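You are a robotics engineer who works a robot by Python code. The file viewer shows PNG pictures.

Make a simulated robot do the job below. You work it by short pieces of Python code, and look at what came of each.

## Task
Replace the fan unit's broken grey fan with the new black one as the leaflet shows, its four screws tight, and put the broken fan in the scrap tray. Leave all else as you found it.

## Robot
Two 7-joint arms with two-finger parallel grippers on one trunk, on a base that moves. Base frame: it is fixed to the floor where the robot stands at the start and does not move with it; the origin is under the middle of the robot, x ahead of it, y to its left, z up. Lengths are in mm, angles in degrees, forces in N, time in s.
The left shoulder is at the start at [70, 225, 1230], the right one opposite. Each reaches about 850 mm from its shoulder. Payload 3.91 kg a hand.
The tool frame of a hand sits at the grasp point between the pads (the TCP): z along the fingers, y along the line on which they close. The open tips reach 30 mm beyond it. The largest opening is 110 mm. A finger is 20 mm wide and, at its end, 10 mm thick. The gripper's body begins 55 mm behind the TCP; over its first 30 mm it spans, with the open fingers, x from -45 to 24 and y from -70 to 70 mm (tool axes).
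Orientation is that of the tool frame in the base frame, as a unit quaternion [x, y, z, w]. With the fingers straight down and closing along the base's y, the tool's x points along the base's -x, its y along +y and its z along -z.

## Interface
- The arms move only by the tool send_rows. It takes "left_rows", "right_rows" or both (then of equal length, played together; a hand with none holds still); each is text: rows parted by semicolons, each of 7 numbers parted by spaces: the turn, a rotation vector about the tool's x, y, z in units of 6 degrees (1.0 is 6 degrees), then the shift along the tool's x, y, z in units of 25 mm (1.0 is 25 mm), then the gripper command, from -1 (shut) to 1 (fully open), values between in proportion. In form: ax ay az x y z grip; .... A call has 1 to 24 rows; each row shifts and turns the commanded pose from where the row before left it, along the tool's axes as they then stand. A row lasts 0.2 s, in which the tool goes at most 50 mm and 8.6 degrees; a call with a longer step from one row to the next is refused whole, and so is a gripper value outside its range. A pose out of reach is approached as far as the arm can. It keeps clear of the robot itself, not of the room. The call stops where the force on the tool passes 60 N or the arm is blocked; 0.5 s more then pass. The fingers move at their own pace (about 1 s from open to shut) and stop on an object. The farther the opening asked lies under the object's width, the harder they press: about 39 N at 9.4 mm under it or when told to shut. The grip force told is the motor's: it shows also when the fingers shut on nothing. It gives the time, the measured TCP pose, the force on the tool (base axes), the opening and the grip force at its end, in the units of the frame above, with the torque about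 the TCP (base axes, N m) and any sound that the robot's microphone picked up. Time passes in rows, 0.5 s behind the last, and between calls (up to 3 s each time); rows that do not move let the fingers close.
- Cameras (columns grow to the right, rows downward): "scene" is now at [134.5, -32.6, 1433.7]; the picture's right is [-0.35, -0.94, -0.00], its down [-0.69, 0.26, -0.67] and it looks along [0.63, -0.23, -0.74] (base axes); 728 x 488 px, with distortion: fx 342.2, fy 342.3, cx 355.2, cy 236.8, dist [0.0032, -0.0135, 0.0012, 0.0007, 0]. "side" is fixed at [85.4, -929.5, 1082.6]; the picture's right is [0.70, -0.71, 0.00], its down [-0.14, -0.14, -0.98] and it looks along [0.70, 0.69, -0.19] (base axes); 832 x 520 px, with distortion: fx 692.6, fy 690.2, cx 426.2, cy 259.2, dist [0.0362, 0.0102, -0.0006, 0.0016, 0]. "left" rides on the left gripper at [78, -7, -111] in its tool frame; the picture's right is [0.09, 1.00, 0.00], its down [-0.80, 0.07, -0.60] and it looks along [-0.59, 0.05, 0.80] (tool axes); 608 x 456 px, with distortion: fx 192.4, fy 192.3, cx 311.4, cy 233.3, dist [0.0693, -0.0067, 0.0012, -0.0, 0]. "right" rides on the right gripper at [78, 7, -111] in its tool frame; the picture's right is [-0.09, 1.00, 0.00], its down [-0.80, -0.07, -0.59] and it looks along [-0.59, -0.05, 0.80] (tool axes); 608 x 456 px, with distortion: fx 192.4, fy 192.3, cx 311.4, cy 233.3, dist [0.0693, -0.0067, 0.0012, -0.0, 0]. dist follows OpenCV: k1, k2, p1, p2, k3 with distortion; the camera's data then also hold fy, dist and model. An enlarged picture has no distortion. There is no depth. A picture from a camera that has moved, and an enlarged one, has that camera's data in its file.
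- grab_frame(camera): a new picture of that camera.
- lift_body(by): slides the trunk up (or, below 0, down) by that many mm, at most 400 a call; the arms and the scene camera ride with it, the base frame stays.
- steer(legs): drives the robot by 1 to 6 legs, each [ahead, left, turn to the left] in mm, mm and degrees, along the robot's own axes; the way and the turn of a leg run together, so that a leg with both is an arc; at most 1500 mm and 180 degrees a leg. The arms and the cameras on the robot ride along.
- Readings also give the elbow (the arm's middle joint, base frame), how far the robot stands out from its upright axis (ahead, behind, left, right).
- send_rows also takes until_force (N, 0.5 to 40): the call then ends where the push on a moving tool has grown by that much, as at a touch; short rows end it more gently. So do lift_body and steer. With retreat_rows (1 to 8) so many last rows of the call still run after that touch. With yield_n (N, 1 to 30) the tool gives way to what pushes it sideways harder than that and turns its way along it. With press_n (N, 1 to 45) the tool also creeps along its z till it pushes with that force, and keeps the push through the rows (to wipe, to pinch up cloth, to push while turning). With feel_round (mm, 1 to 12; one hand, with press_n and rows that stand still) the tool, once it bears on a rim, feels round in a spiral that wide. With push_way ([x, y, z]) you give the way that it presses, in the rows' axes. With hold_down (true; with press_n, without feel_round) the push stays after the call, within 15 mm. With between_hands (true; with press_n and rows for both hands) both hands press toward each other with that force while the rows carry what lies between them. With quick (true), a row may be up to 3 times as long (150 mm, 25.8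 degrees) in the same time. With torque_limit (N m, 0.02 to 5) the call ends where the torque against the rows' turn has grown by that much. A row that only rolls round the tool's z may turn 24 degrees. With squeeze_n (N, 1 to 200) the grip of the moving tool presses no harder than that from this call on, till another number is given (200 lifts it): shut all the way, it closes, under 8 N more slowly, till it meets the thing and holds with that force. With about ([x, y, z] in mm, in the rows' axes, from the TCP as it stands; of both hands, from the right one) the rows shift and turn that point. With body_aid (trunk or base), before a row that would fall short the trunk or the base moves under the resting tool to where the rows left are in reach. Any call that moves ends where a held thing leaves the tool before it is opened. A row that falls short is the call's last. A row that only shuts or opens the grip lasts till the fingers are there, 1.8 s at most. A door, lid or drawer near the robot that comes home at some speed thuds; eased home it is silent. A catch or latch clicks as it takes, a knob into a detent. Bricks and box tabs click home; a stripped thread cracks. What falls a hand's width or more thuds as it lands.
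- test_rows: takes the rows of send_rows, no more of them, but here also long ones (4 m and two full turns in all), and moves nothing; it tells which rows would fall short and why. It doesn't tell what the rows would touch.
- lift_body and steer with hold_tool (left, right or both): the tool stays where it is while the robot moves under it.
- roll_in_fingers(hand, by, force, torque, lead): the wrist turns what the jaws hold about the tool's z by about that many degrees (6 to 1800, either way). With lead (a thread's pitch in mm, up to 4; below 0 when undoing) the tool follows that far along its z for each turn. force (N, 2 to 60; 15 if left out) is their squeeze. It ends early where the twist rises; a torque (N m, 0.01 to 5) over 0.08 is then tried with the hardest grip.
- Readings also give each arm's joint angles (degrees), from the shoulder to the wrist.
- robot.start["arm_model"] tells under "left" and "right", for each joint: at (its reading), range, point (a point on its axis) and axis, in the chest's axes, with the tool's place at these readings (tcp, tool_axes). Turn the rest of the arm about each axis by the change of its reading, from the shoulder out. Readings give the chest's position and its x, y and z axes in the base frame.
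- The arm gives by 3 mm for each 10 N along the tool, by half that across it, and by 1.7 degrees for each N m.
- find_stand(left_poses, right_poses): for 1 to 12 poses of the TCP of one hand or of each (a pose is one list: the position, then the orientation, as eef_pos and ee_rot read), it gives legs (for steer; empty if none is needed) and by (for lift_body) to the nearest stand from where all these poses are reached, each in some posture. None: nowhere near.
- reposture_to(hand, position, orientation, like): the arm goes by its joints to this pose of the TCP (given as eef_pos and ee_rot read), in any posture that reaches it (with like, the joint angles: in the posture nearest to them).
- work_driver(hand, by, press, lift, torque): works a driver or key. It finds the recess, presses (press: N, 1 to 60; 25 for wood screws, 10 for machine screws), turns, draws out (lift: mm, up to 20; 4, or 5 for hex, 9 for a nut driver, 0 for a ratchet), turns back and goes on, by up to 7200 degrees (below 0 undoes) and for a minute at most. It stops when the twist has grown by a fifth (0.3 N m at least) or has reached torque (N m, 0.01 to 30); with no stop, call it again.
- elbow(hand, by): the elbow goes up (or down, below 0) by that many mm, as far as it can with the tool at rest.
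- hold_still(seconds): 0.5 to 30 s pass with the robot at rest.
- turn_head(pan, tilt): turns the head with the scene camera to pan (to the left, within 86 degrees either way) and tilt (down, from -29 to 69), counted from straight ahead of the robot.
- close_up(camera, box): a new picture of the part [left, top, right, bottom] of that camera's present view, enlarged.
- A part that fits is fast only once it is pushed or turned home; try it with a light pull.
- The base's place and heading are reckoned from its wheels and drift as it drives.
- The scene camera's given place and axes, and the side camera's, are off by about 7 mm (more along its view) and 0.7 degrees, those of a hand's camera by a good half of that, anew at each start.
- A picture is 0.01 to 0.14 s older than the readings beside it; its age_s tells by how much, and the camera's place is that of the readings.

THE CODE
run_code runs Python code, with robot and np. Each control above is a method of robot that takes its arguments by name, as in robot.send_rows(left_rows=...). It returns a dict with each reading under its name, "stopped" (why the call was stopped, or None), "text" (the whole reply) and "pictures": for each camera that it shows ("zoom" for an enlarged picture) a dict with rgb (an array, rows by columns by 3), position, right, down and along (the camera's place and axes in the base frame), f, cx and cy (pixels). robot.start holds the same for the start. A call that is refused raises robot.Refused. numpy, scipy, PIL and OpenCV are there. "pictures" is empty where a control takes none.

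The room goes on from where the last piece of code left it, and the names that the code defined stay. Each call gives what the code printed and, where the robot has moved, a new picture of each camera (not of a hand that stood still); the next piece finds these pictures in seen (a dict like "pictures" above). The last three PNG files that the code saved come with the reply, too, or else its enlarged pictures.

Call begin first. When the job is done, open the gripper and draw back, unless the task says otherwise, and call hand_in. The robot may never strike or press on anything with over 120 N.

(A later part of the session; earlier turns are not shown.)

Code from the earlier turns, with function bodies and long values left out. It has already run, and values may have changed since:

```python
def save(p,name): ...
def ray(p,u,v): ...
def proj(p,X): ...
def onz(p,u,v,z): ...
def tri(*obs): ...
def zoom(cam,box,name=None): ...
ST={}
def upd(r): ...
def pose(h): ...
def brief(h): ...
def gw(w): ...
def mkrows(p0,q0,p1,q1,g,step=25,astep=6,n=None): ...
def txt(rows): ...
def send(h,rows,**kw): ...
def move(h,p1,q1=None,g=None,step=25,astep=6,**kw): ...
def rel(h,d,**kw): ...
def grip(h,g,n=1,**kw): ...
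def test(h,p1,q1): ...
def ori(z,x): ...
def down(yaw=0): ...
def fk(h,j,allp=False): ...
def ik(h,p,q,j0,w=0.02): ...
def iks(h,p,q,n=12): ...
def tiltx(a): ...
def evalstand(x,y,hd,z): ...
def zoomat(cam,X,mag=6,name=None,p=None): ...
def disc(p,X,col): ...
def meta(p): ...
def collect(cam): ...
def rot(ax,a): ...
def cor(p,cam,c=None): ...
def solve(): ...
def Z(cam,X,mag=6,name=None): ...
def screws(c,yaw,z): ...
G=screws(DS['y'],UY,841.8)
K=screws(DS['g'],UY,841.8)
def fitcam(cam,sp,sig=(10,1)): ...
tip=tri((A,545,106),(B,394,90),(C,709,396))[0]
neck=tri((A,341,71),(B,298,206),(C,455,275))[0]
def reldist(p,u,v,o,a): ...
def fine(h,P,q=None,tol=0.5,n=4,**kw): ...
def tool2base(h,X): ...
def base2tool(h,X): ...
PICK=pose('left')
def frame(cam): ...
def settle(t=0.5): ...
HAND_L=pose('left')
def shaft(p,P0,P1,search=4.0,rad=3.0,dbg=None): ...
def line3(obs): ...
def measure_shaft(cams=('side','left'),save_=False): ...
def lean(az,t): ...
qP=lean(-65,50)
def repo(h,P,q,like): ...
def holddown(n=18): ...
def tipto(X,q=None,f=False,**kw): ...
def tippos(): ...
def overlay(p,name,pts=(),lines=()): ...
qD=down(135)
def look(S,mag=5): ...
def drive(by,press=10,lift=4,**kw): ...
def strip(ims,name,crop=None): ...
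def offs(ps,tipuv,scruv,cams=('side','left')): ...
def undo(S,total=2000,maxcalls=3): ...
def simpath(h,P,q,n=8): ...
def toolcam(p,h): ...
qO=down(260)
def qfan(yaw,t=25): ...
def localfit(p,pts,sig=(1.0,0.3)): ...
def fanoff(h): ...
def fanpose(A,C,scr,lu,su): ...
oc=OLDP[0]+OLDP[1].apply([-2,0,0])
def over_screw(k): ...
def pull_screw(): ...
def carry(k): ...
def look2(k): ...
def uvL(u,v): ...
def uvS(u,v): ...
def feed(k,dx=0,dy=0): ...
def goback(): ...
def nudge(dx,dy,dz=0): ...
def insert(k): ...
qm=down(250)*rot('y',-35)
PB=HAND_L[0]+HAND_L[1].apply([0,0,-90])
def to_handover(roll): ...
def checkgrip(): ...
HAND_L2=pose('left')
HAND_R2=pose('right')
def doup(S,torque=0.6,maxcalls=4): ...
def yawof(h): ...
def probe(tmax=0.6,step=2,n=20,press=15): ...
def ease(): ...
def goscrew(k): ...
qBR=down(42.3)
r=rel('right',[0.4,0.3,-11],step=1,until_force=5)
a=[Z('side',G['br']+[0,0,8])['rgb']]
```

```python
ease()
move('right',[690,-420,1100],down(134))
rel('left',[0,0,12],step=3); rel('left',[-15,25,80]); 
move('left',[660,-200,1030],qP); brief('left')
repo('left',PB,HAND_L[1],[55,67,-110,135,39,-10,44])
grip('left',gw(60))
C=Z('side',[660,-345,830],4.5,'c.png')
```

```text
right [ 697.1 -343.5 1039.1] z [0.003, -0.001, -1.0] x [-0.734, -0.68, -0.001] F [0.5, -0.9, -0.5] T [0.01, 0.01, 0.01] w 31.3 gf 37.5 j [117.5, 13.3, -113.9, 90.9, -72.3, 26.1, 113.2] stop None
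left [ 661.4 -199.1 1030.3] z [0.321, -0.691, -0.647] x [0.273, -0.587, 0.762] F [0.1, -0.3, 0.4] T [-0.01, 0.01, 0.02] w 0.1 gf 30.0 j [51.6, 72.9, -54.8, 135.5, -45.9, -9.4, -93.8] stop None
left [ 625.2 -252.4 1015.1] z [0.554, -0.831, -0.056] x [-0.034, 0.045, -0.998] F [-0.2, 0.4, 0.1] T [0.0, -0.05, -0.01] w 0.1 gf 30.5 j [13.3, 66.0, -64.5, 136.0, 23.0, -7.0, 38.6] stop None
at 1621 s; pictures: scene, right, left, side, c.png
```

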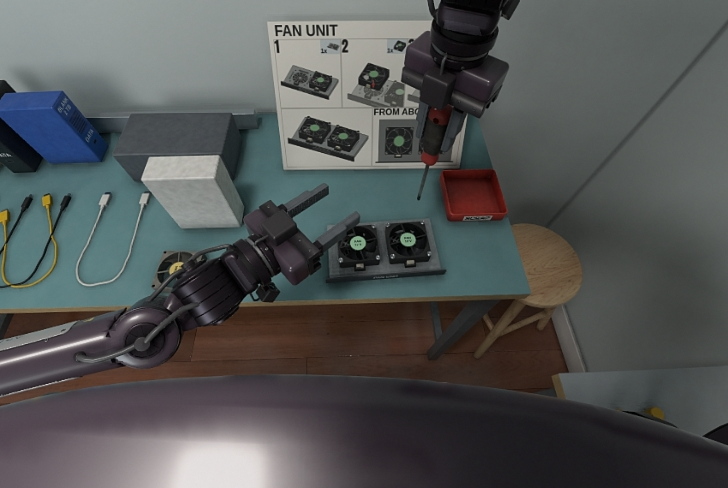

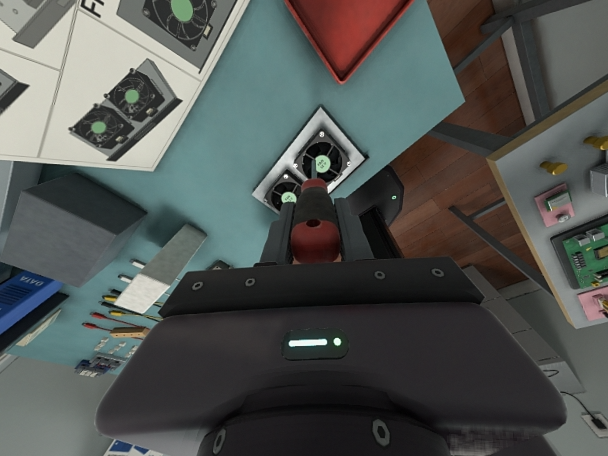

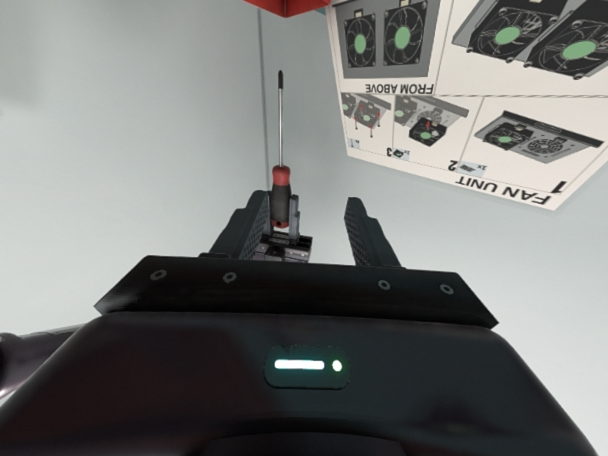

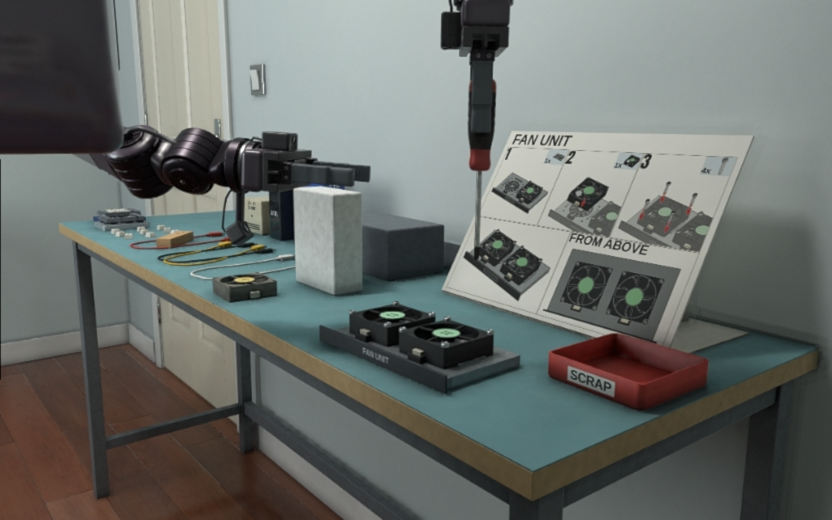

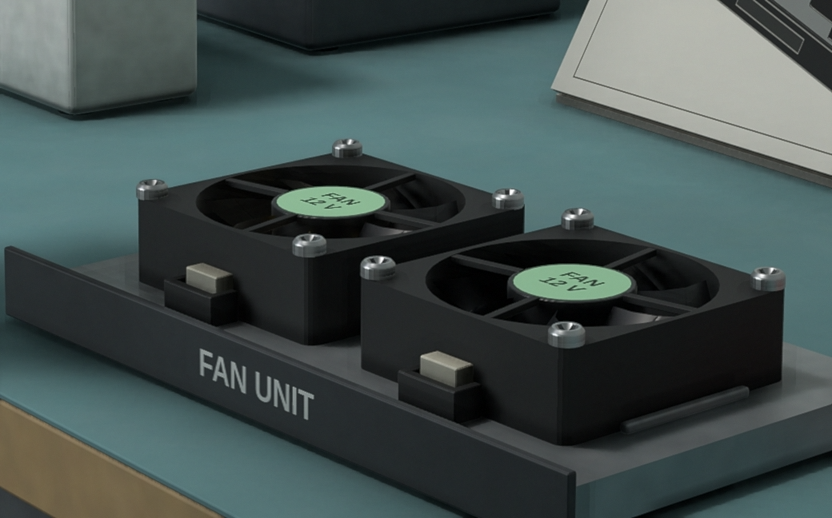

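```python
HAND_L,HAND_R=HAND_L2,HAND_R2
A,C=to_handover(0)
```

```text
left [ 671.9 -329.  1007.5] z [0.552, -0.832, -0.055] x [-0.039, 0.04, -0.998] F [0.3, -0.5, -0.2] T [-0.02, 0.01, -0.02] w 60.0 gf 0.0 j [22.0, 46.2, -63.6, 123.0, 14.1, -14.2, 38.6] stop None
right [ 685.  -346.2 1069.3] z [-0.012, -0.008, -1.0] x [0.694, -0.72, -0.003] F [0.0, 0.0, -1.0] T [-0.03, 0.0, 0.03] w 31.3 gf 37.4 j [129.0, 11.7, -121.2, 95.0, -65.3, 36.4, 26.5] stop None
neck expected [[310.96 225.78]
 [329.7  -17.97]]
at 1633 s; pictures: scene, right, left, side, a.png, b.png
```

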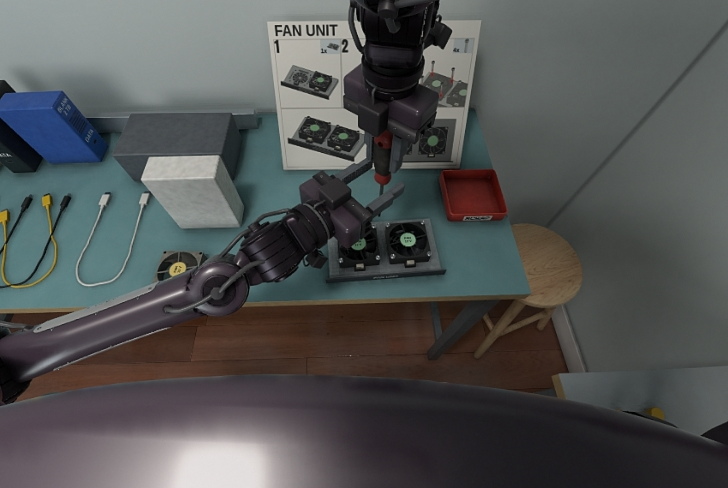

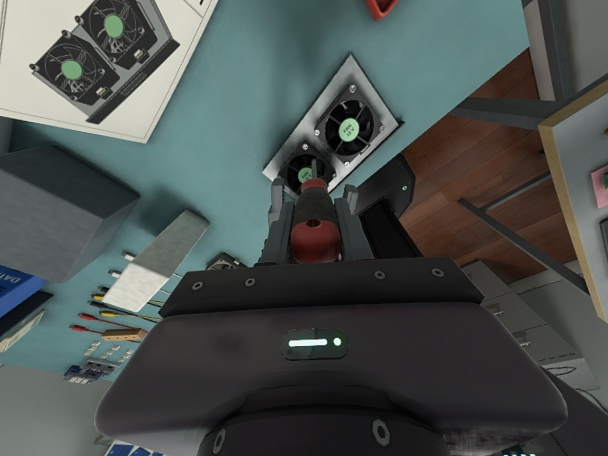

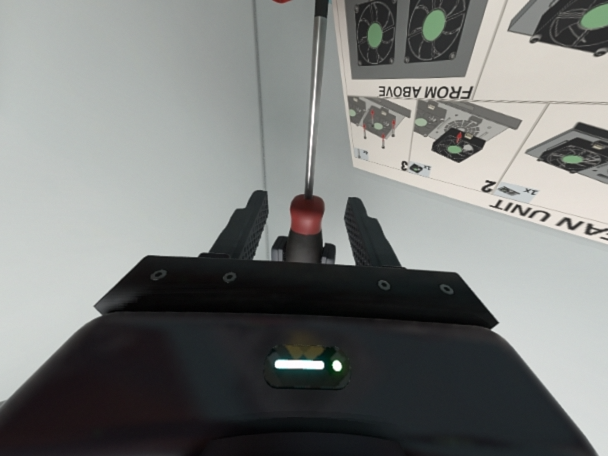

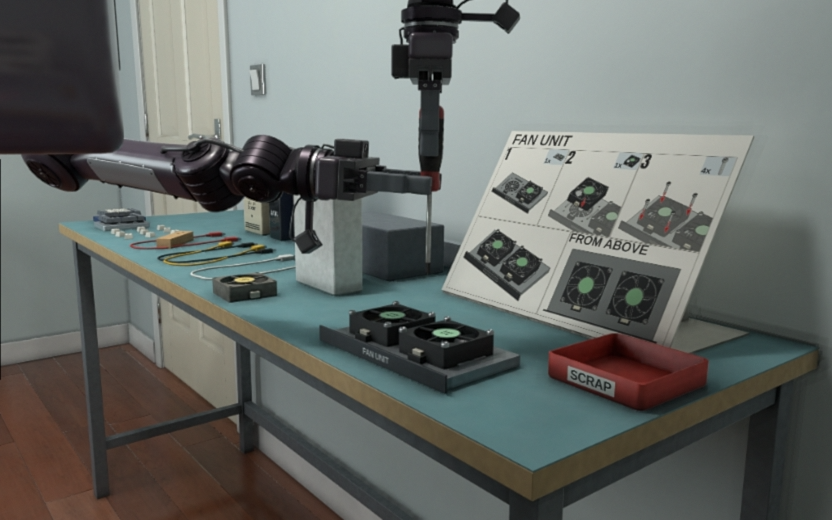

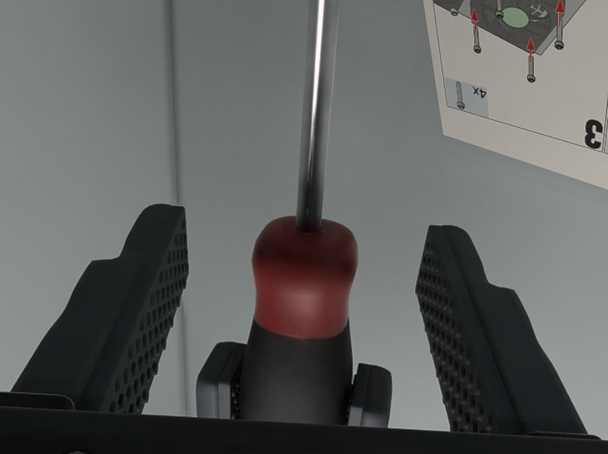

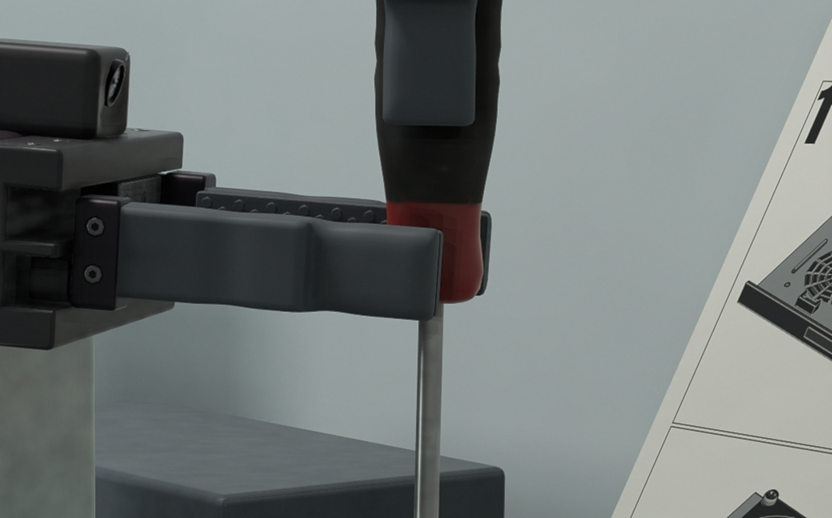

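```python
move('left',tool2base('left',[-1.5,0,1.5]))
grip('left',-1,squeeze_n=8); grip('left',-1,squeeze_n=200); settle(); brief('left')
assert 24<ST['left_gripper_width']<29
grip('right',gw(60)); rel('right',[0,0,85],step=12,until_force=6); move('right',[600,-560,1150]); move('right',[570,-600,1060]); brief('right')
move('left',[680,-320,1030],qm); brief('left')
move('left',[680,-320,1030],down(170)); brief('left')
move('left',[760,-330,980],PICK[1]); brief('left')
move('left',PICK[0]+[0,0,40],PICK[1]); settle(); brief('left')
C=Z('side',[800,-330,830],5,'b.png')
```

```text
left [ 673.6 -329.7 1008. ] z [0.548, -0.835, -0.052] x [-0.037, 0.038, -0.999] F [0.5, -0.2, 1.1] T [0.01, -0.12, 0.03] w 26.0 gf 38.2 j [22.1, 46.2, -63.4, 122.9, 13.5, -13.7, 38.9] stop None
right [ 570.7 -600.1 1060.2] z [-0.01, -0.004, -1.0] x [0.695, -0.719, -0.004] F [-0.4, 0.7, 0.4] T [0.03, 0.01, 0.01] w 60.6 gf 0.1 j [149.6, 55.9, -144.1, 118.4, -76.4, 25.6, -3.7] stop None
left [ 679.4 -320.2 1029.1] z [-0.191, -0.535, -0.823] x [0.279, 0.774, -0.568] F [1.0, -0.6, -1.1] T [0.0, 0.01, 0.02] w 26.0 gf 37.8 j [81.8, 32.6, -74.1, 97.3, -73.6, 14.3, 56.9] stop None
left [ 681.8 -320.1 1032.7] z [-0.004, 0.0, -1.0] x [0.985, -0.173, -0.004] F [-0.4, -0.1, -0.8] T [0.01, 0.01, 0.02] w 26.0 gf 37.6 j [118.1, 7.2, -112.8, 90.7, -70.5, 27.6, -7.1] stop None
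left [ 758.3 -329.6  980.8] z [0.007, -0.002, -1.0] x [-0.197, -0.98, 0.001] F [0.3, 0.1, -0.6] T [0.01, -0.04, 0.04] w 26.0 gf 37.7 j [115.5, -2.8, -129.6, 72.9, -56.9, 35.3, -103.9] stop None
left [ 803.5 -337.2  869.2] z [0.004, -0.002, -1.0] x [-0.196, -0.981, 0.001] F [-0.1, 0.5, -1.1] T [-0.03, -0.03, 0.01] w 26.0 gf 38.0 j [93.1, -9.8, -128.9, 45.0, -61.6, 28.6, -119.9] stop None
at 1659 s; pictures: scene, right, left, side, b.png
```

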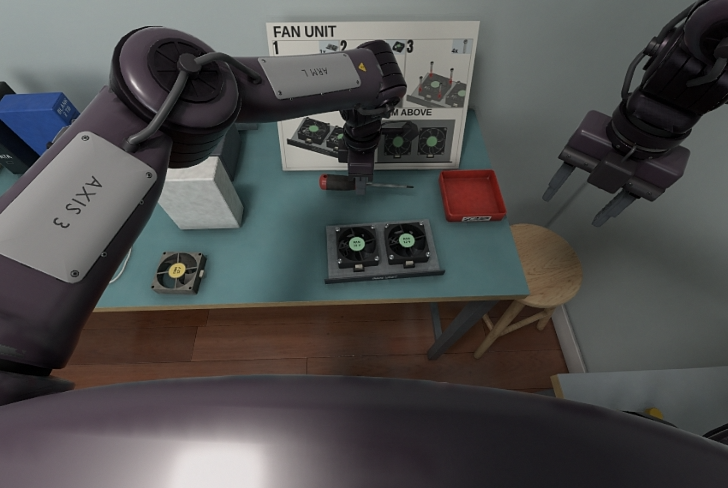

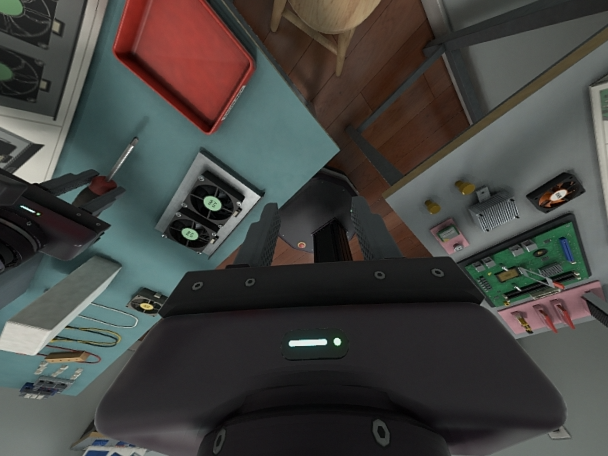

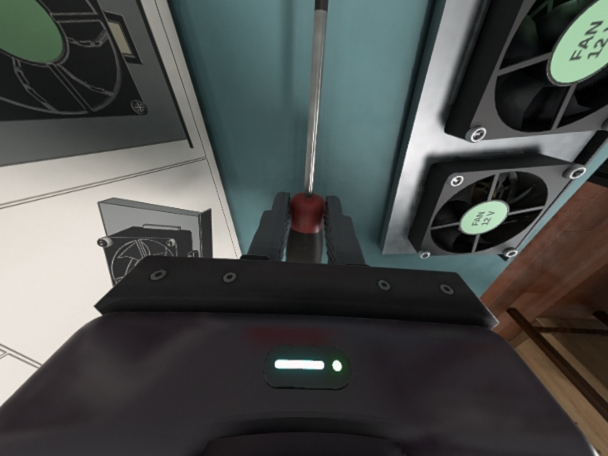

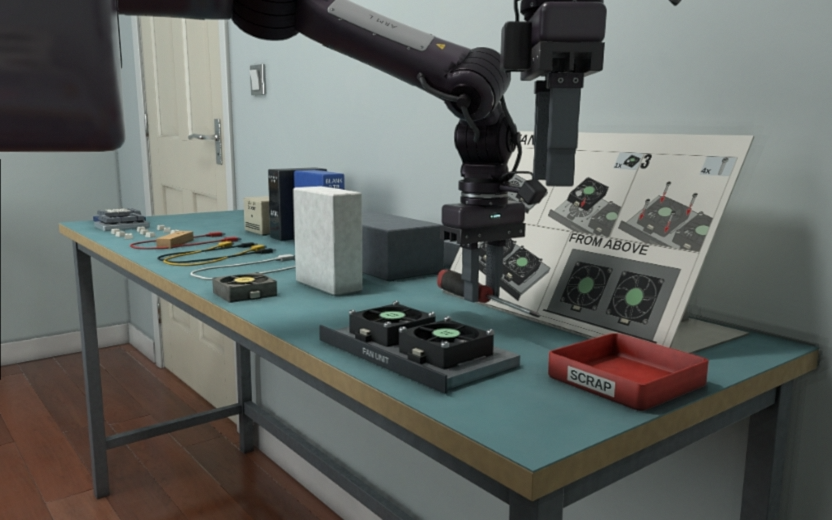

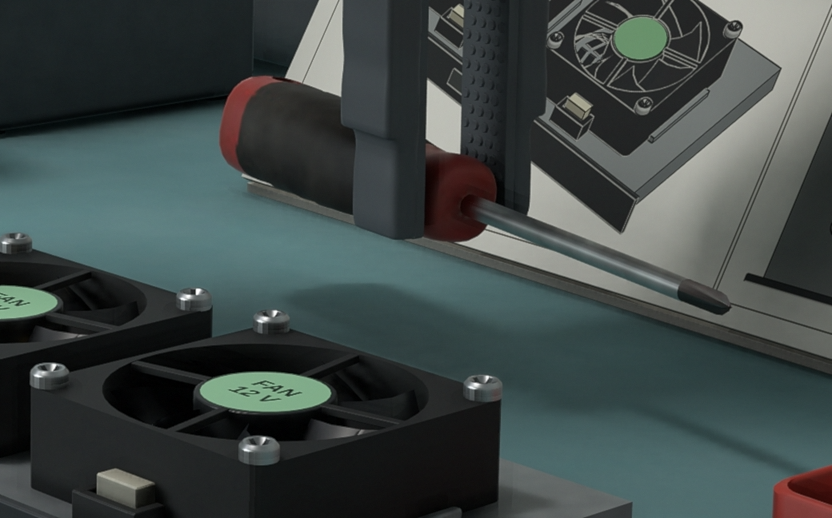

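```python
move('left',PICK[0]+[0,0,10],PICK[1],until_force=4)
r=move('left',PICK[0]+[0,0,-4],PICK[1],until_force=3,step=1.5); settle(); brief('left')
if pose('left')[0][2]<836:
    grip('left',gw(34)); settle(); grip('left',gw(56)); settle(1)
    rel('left',[0,0,40],step=10); move('left',[770,-330,960]); settle()
C=Z('side',[800,-330,815],5,'b.png'); A=Z('left',[800,-330,815],2,'a.png')
print(proj(C,[tip,neck]),proj(A,[tip,neck]))
```

```text
STOP stopped in row 9 (left hand): the force on the tool changed by as much as was asked; the commanded pose now lies on the row's line, as far along as the tool got
left [ 802.2 -334.   834.6] z [0.004, 0.001, -1.0] x [-0.196, -0.981, -0.002] F [0.4, 0.1, -1.1] T [0.02, -0.02, -0.03] w 26.0 gf 38.3 j [87.0, -11.4, -127.6, 38.3, -62.4, 25.6, -123.9] stop None
[[714.98 399.72]
 [462.89 277.81]] [[291.53 -46.84]
 [291.76 191.69]]
at 1670 s; pictures: scene, left, side, b.png, a.png
```

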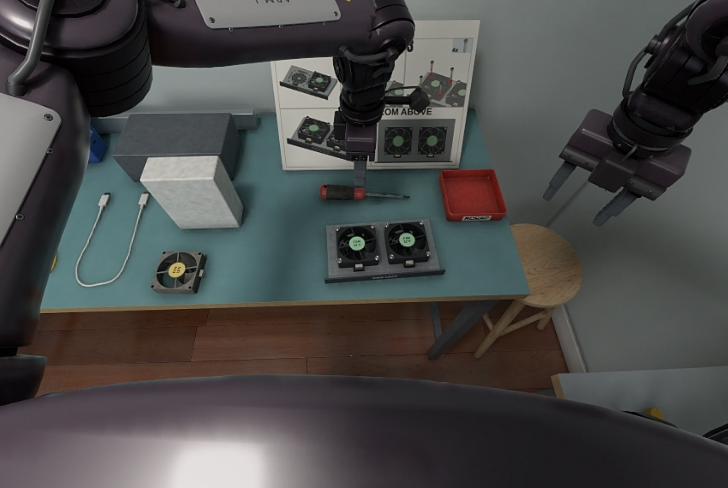

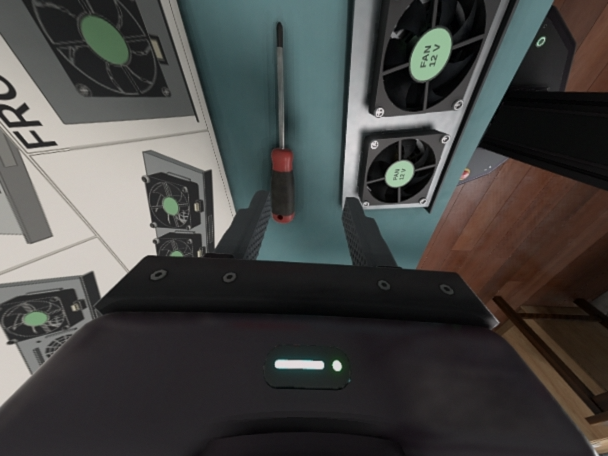

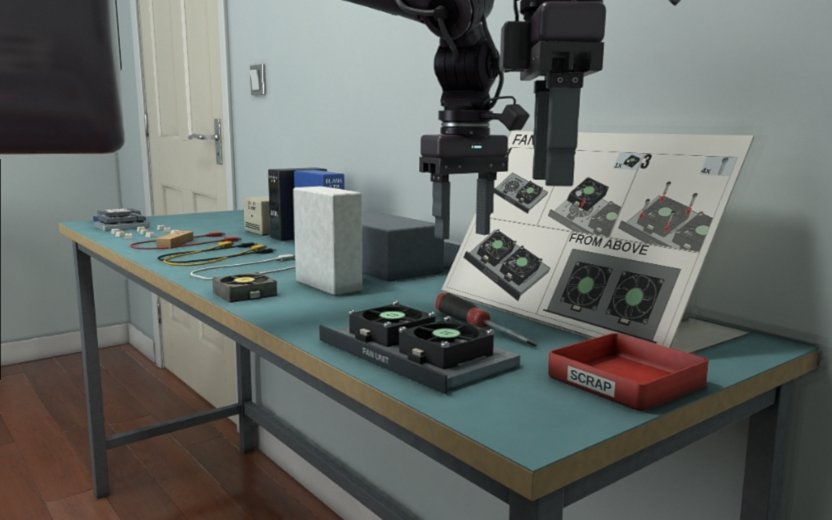

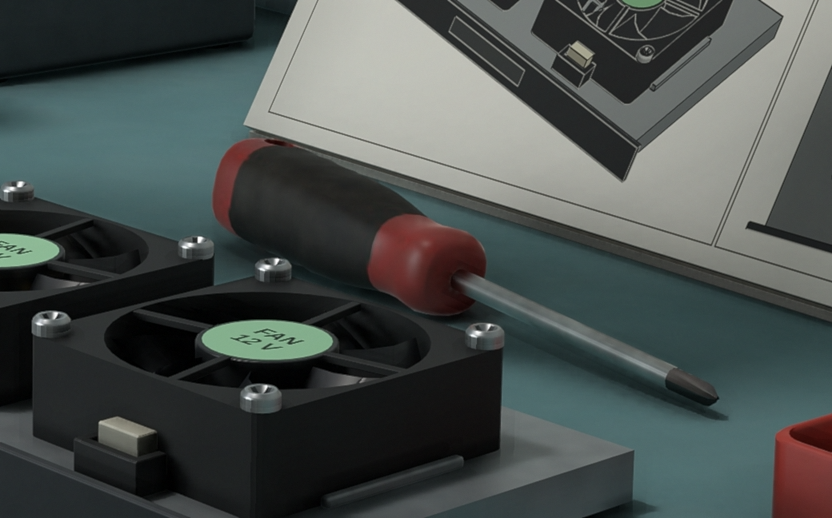

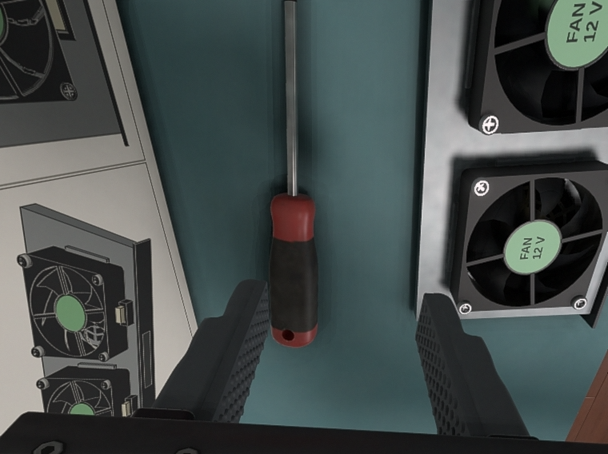

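```python
iks('right',[655,-160,843],down(80)); iks('right',[755,-565,850],down(84))
move('left',[670,-280,960],down(160)); move('left',[650,-120,945],down(255),g=gw(98)); move('left',[665,47,920],qO); fine('left',[665,47,875],qO); settle()
A=Z('left',oc,2.2,'a.png'); e=disc(A,oc,'y'); oc2=onz(A,*e.mean(0),823.8); print(oc2,base2tool('left',oc2))
```

```text
right [  86.  -17. -112.   65.  -69.    6.   83.] elbow [ 543. -405. 1206.] margin 6.0
  right [  20.  -18.  -49.   76.   18. -103.  -57.] elbow [ 376. -375.  973.] margin 5.0
  right [  90.   28. -116.   62.  -66.   12.   33.] elbow [ 496. -630. 1221.] margin 18.0
  right [ 99. -20. 137.  67.  51.  24. 124.] elbow [ 545. -423. 1263.] margin 3.0
  right [  29.    1.    2.   74.   -2. -103.  -94.] elbow [ 407. -492.  979.] margin 12.0
[664.81  47.62 823.8 ] [ 1.59 -0.36 50.9 ]
at 1683 s; pictures: scene, left, side, a.png
```

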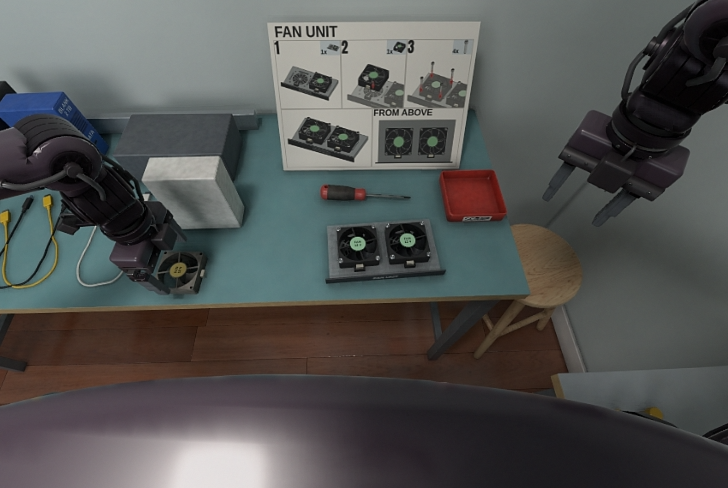

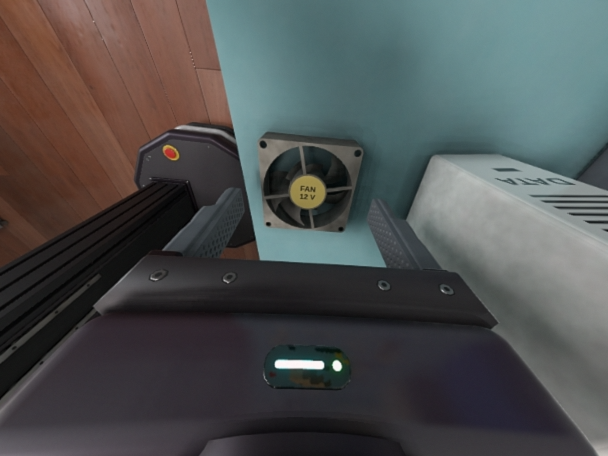

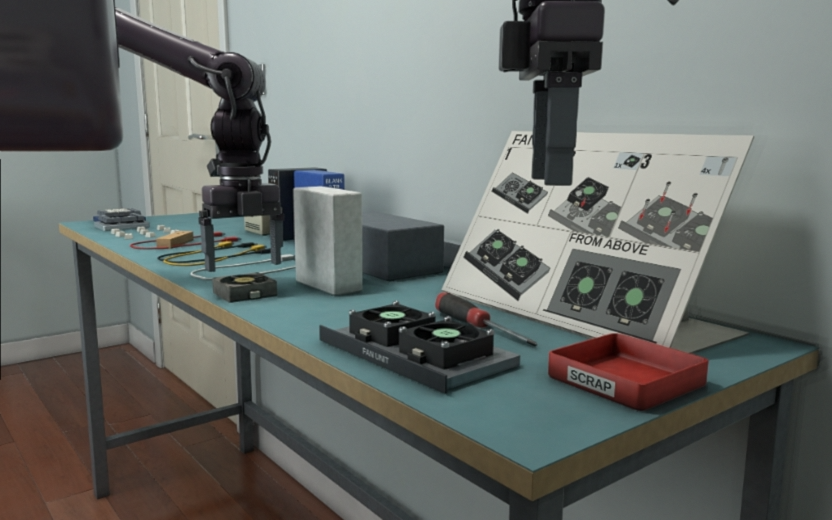

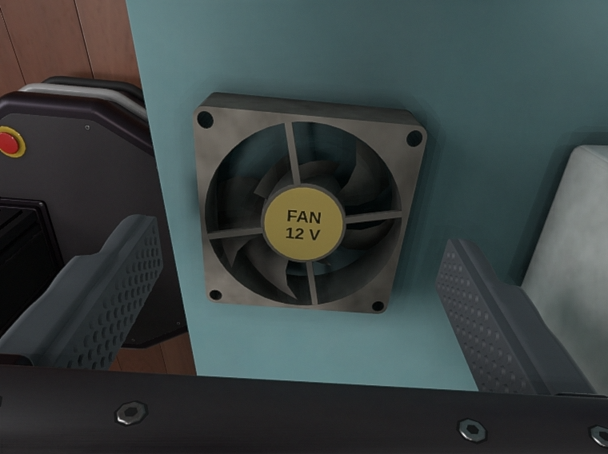

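```python
r=rel('left',[0,1,838-pose('left')[0][2]],until_force=5,step=8); assert not r['stopped']
grip('left',-1,squeeze_n=8); grip('left',-1,squeeze_n=25); settle(); brief('left'); assert 77<ST['left_gripper_width']<82
zg=pose('left')[0][2]
rel('left',[-5,0,50]); move('left',[655,-165,890],down(264)); fine('left',[655,-165,zg+12],down(264),until_force=4)
r=rel('left',[0,0,-17],until_force=4,step=2); settle(); brief('left')
grip('left',gw(98)); rel('left',[0,0,40],step=10); move('left',[645,-120,980]); move('left',[620,120,1030],down(240)); brief('left')
move('right',[690,-520,1000],down(120),g=gw(98)); settle()
B=Z('right',[755,-565,815],1.8,'a.png'); C=Z('side',[755,-565,815],4,'b.png')
```

```text
left [664.8  50.2 838.6] z [-0.004, -0.001, -1.0] x [0.173, 0.985, -0.002] F [-0.4, 0.7, 0.3] T [0.01, 0.03, 0.01] w 79.4 gf 22.3 j [100.1, 70.5, -126.7, 110.0, -63.1, -5.6, 37.2] stop None
STOP stopped in row 9 (left hand): the force on the tool changed by as much as was asked; the commanded pose now lies on the row's line, as far along as the tool got
left [ 654.2 -164.8  839.8] z [0.007, -0.002, -1.0] x [0.103, 0.995, -0.001] F [0.6, 0.0, -0.7] T [-0.05, 0.05, 0.04] w 79.4 gf 22.2 j [90.6, 34.9, -115.7, 106.5, -65.2, -7.2, 74.2] stop None
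left [ 630.9   43.6 1013.9] z [0.003, -0.001, -1.0] x [0.379, 0.925, 0.001] F [-0.1, -0.1, 0.3] T [0.02, 0.03, -0.02] w 98.5 gf 0.1 j [150.2, 75.1, -146.0, 127.3, -84.5, 12.0, 33.6] stop None
at 1707 s; pictures: scene, right, left, side, a.png, b.png
```

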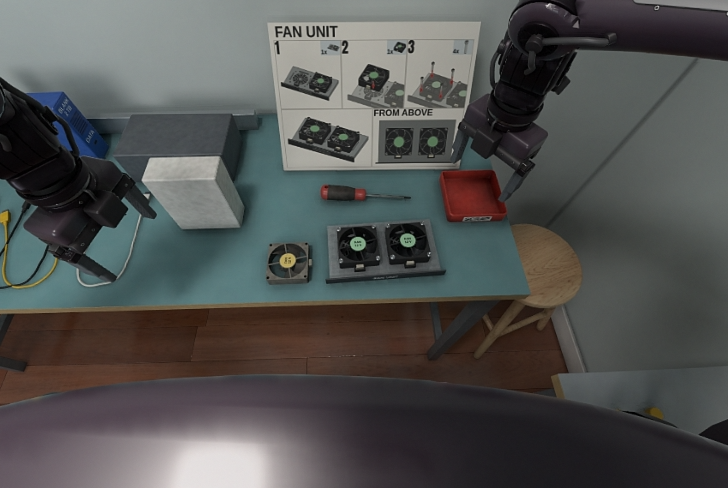

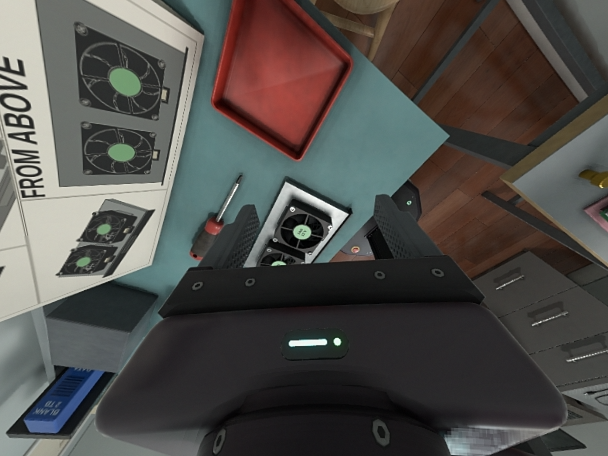

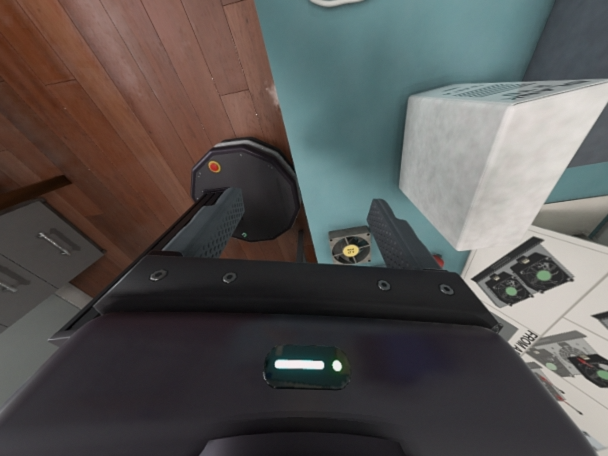

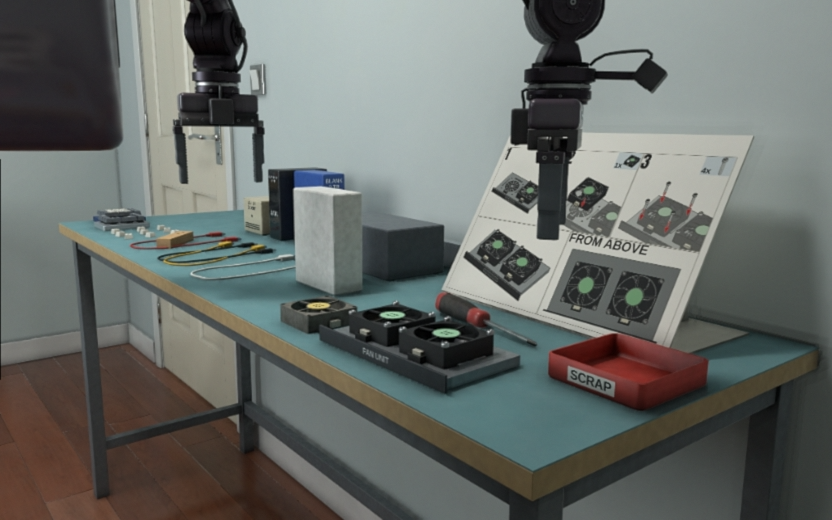

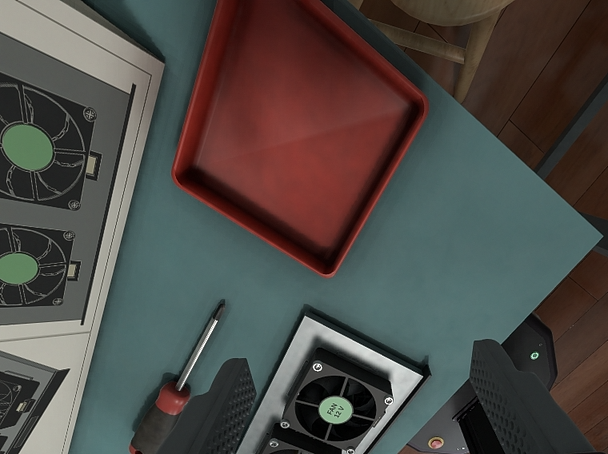

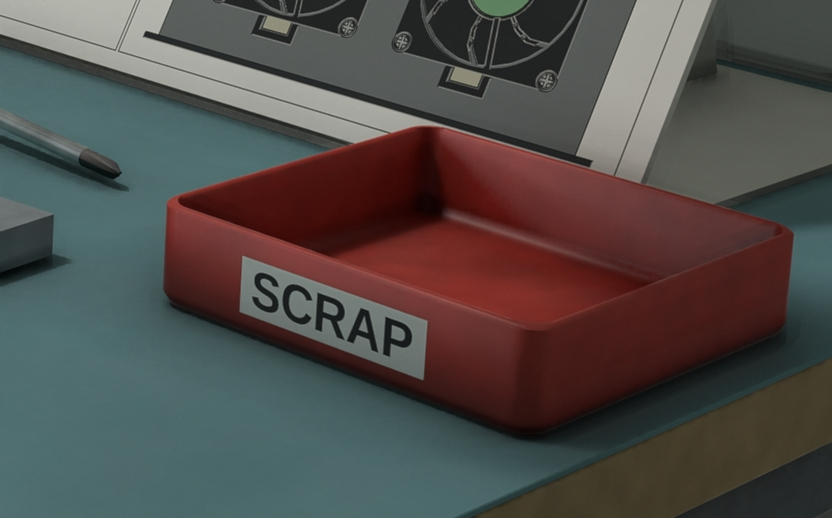

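```python
T={k:tri((B,*b),(C,*c)) for k,b,c in [('fl',(330,276),(170,201)),('fr',(427,101),(538,327)),('bl',(175,177),(425,127))]}
print(T); zt=np.mean([v[0][2] for v in T.values()])
TT={k:onz(B,*b,zt) for k,b in [('fl',(330,276)),('fr',(427,101)),('bl',(175,177))]}
tc=(TT['fr']+TT['bl'])/2; u=TT['bl']-TT['fl']; w=TT['fl']-TT['fr']; TY=(np.degrees(np.arctan2(u[1],u[0]))+np.degrees(np.arctan2(-w[0],w[1])))/2
print(tc,TY,np.linalg.norm(u),np.linalg.norm(w))
move('right',[660,-330,950],down(84)); move('right',[655,-167,910],down(84)); fine('right',[655,-166,875],down(84)); settle(); brief('right')
B2=Z('right',[655,-165,823],2.2,'a.png'); e=disc(B2,np.array([655,-165,823.]),'y'); oc3=onz(B2,*e.mean(0),823.8); print(oc3,base2tool('right',oc3))
```

```text
{'fl': (array([ 709.02, -513.81,  829.5 ]), array([0.29, 0.29])), 'fr': (array([ 696.54, -631.53,  828.87]), array([0.88, 0.88])), 'bl': (array([ 825.44, -527.5 ,  830.11]), array([1.48, 1.48]))}
[ 761.66 -580.45  829.49] -6.485738989683918 118.07165614179331 118.7758891311996
right [ 655.1 -166.4  874.1] z [0.004, -0.002, -1.0] x [-0.11, -0.994, 0.001] F [0.0, -0.1, 1.1] T [0.0, 0.02, -0.01] w 98.3 gf 0.0 j [93.9, -15.4, -114.5, 72.0, -66.5, 10.9, 85.1] stop None
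Traceback (most recent call last):
  File "code99", line 8, in <module>
    B2=Z('right',[655,-165,823],2.2,'a.png'); e=disc(B2,np.array([655,-165,823.]),'y'); oc3=onz(B2,*e.mean(0),823.8); print(oc3,base2tool('right',oc3))
                                                                                                    ^^^^^^
AttributeError: 'NoneType' object has no attribute 'mean'
at 1713 s; pictures: scene, right, side, a.png
```

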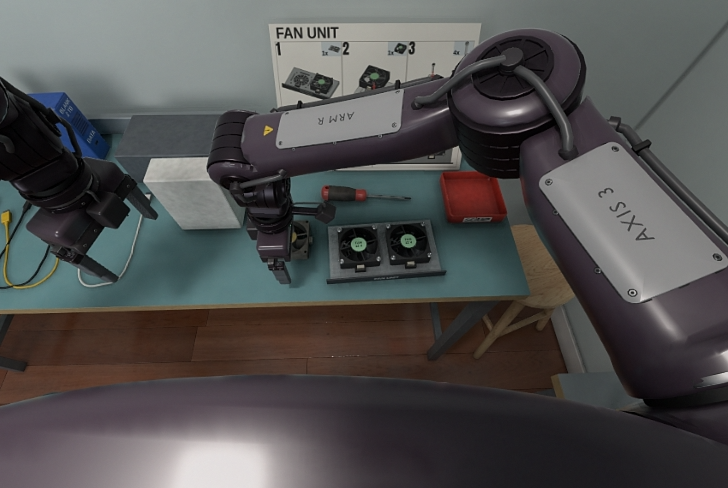

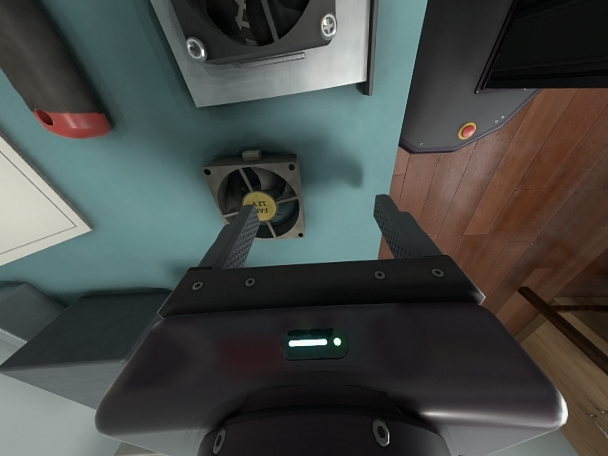

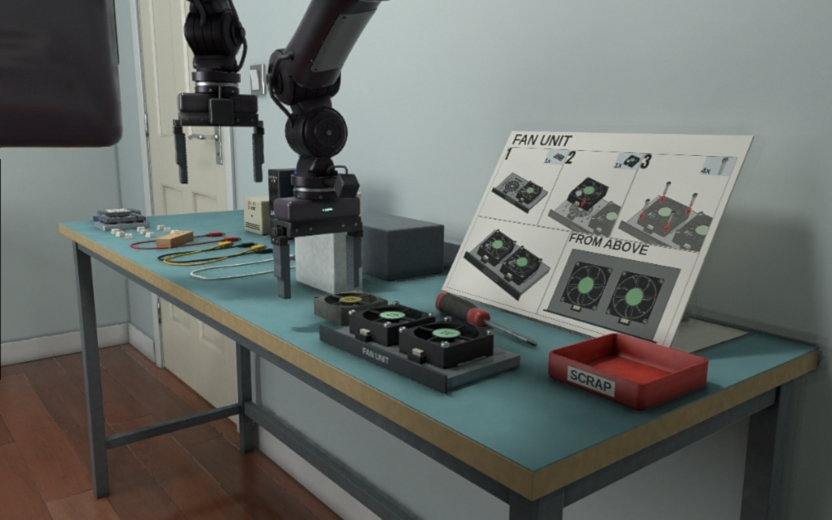

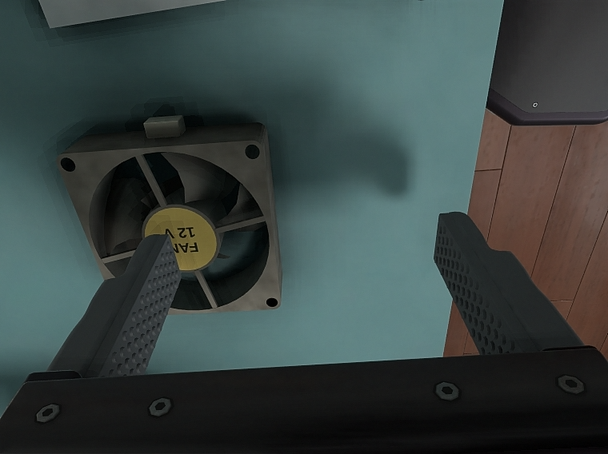

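```python
print(ST['text'][-420:])
rel('right',[0,0,40]); move('right',[700,-190,920],down(84)); settle(); brief('right')
B2=Z('right',[710,-165,823],2.2,'a.png'); e=disc(B2,np.array([710,-165,823.]),'y'); oc3=onz(B2,*e.mean(0),823.8); print(oc3,base2tool('right',oc3))
C=Z('side',[690,-290,825],3.5,'b.png')
overlay(C,'b.png',[(X,(255,0,0)) for X in list(G.values())+list(K.values())+[tip,neck,oc3]])
iks('right',[oc3[0],oc3[1],843],down(84))
```

```text
8.3
right_finger_force: 0.0
right_joint angles: [93.9, -15.4, -114.5, 72.0, -66.5, 10.9, 85.1]
right_elbow: [543.3, -412.6, 1245.2]
trunk travel left (down, up): [-727.0, 213.0]
robot x, y, heading: [215.2, -222.3, -10.1]
stands out: [485.0, 265.0, 591.0, 290.0]
chest position: [222.5, -222.1, 1234.0]
chest axes: [[0.9845, -0.1753, -0.0036], [0.1753, 0.9845, -0.0024], [0.004, 0.0018, 1.0]]
head pan, tilt: [2.0, 59.9]
right [ 700.5 -190.5  920.9] z [0.003, -0.0, -1.0] x [-0.103, -0.995, -0.0] F [-0.1, -0.6, 1.0] T [0.0, -0.01, 0.01] w 98.3 gf 0.1 j [99.2, -13.7, -113.8, 67.0, -69.1, 17.8, 77.9] stop None
[ 709.21 -167.8   823.8 ] [-23.46  -6.05  97.12]
  right [ 27. -22. -38.  65.   4. -99. -56.] elbow [ 404. -356.  999.] margin 1.0
  right [  84.  -21. -113.   47.  -70.    9.   67.] elbow [ 537. -379. 1198.] margin 2.0
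at 1716 s; pictures: scene, right, side, a.png, b.png
```

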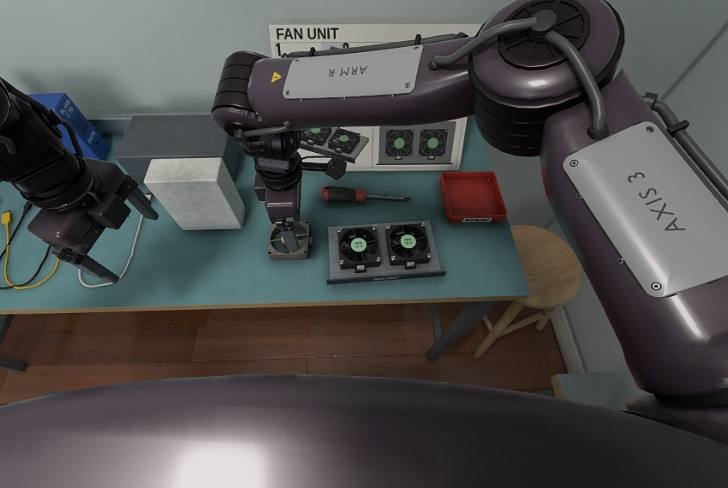

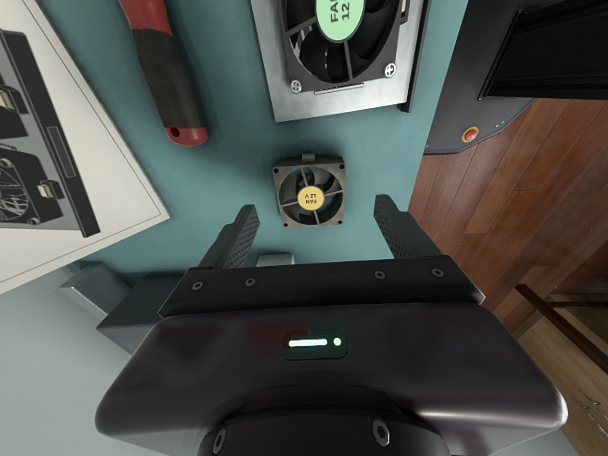

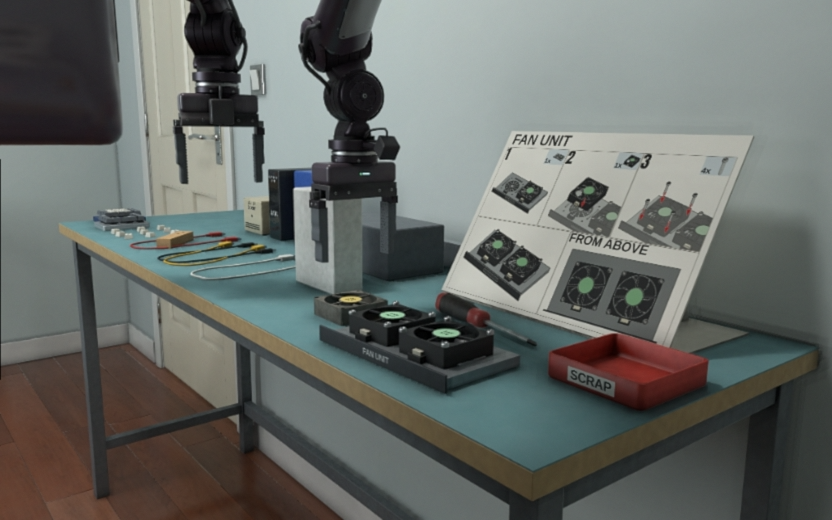

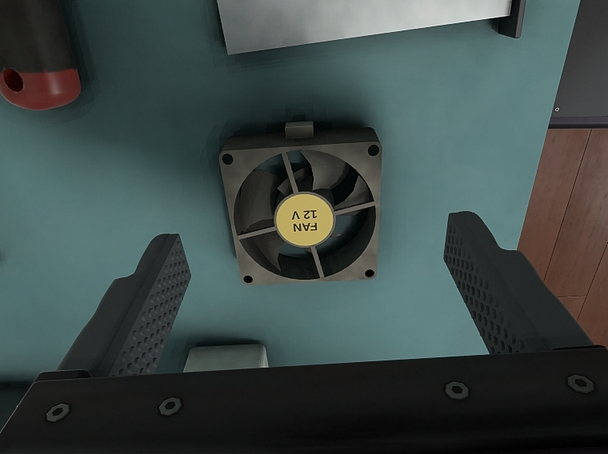

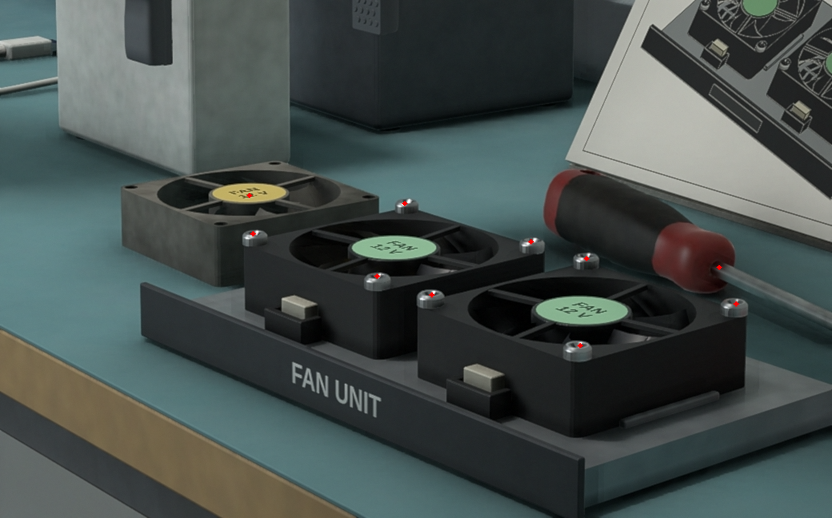

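```python
hs=[onz(B2,*uv,823.6) for uv in [(227,159),(373,150),(248,279),(370,273)]]
u=(hs[0]-hs[1])+(hs[2]-hs[3]); w=(hs[2]-hs[0])+(hs[3]-hs[1]); FY=(np.degrees(np.arctan2(u[1],u[0]))+np.degrees(np.arctan2(-w[0],w[1])))/2; print(FY,np.mean(hs,0))
def qscrap(yaw): return rot('z',yaw)*rot('x',15)*down(90)
qG=qscrap(FY); PG=oc3+[0,0,-6]-23*qG.apply([0,0,1]); print(PG)
iks('right',PG,qG); test('right',PG,qG)
move('right',PG+[0,0,50],qG,g=gw(98)); fine('right',PG+[0,0,26],qG,until_force=4); settle(); brief('right')
B2=Z('right',oc3,2.2,'a.png'); e=disc(B2,oc3,'y'); oc4=onz(B2,*e.mean(0),823.8); print(oc4,base2tool('right',oc4))
```

```text
-6.972878888436136 [ 709.23 -166.84  823.6 ]
[ 708.49 -173.71  840.02]
  right [  79.   -4. -103.   64.  -60.    2.   65.] elbow [ 542. -466. 1176.] margin 19.0
  right [ 28. -23. -14.  61. -67. -89.  -3.] elbow [ 412. -360. 1003.] margin 0.0
every row is in reach
right [ 708.4 -176.9  864.8] z [0.027, 0.257, -0.966] x [-0.12, -0.959, -0.258] F [-0.3, 0.9, -0.3] T [0.01, -0.01, 0.02] w 98.3 gf 0.1 j [88.9, -4.8, -112.3, 69.8, -54.1, 10.7, 75.2] stop None
[ 710.36 -168.65  823.8 ] [ 2.44 -1.13 41.78]
at 1721 s; pictures: scene, right, side, a.png
```

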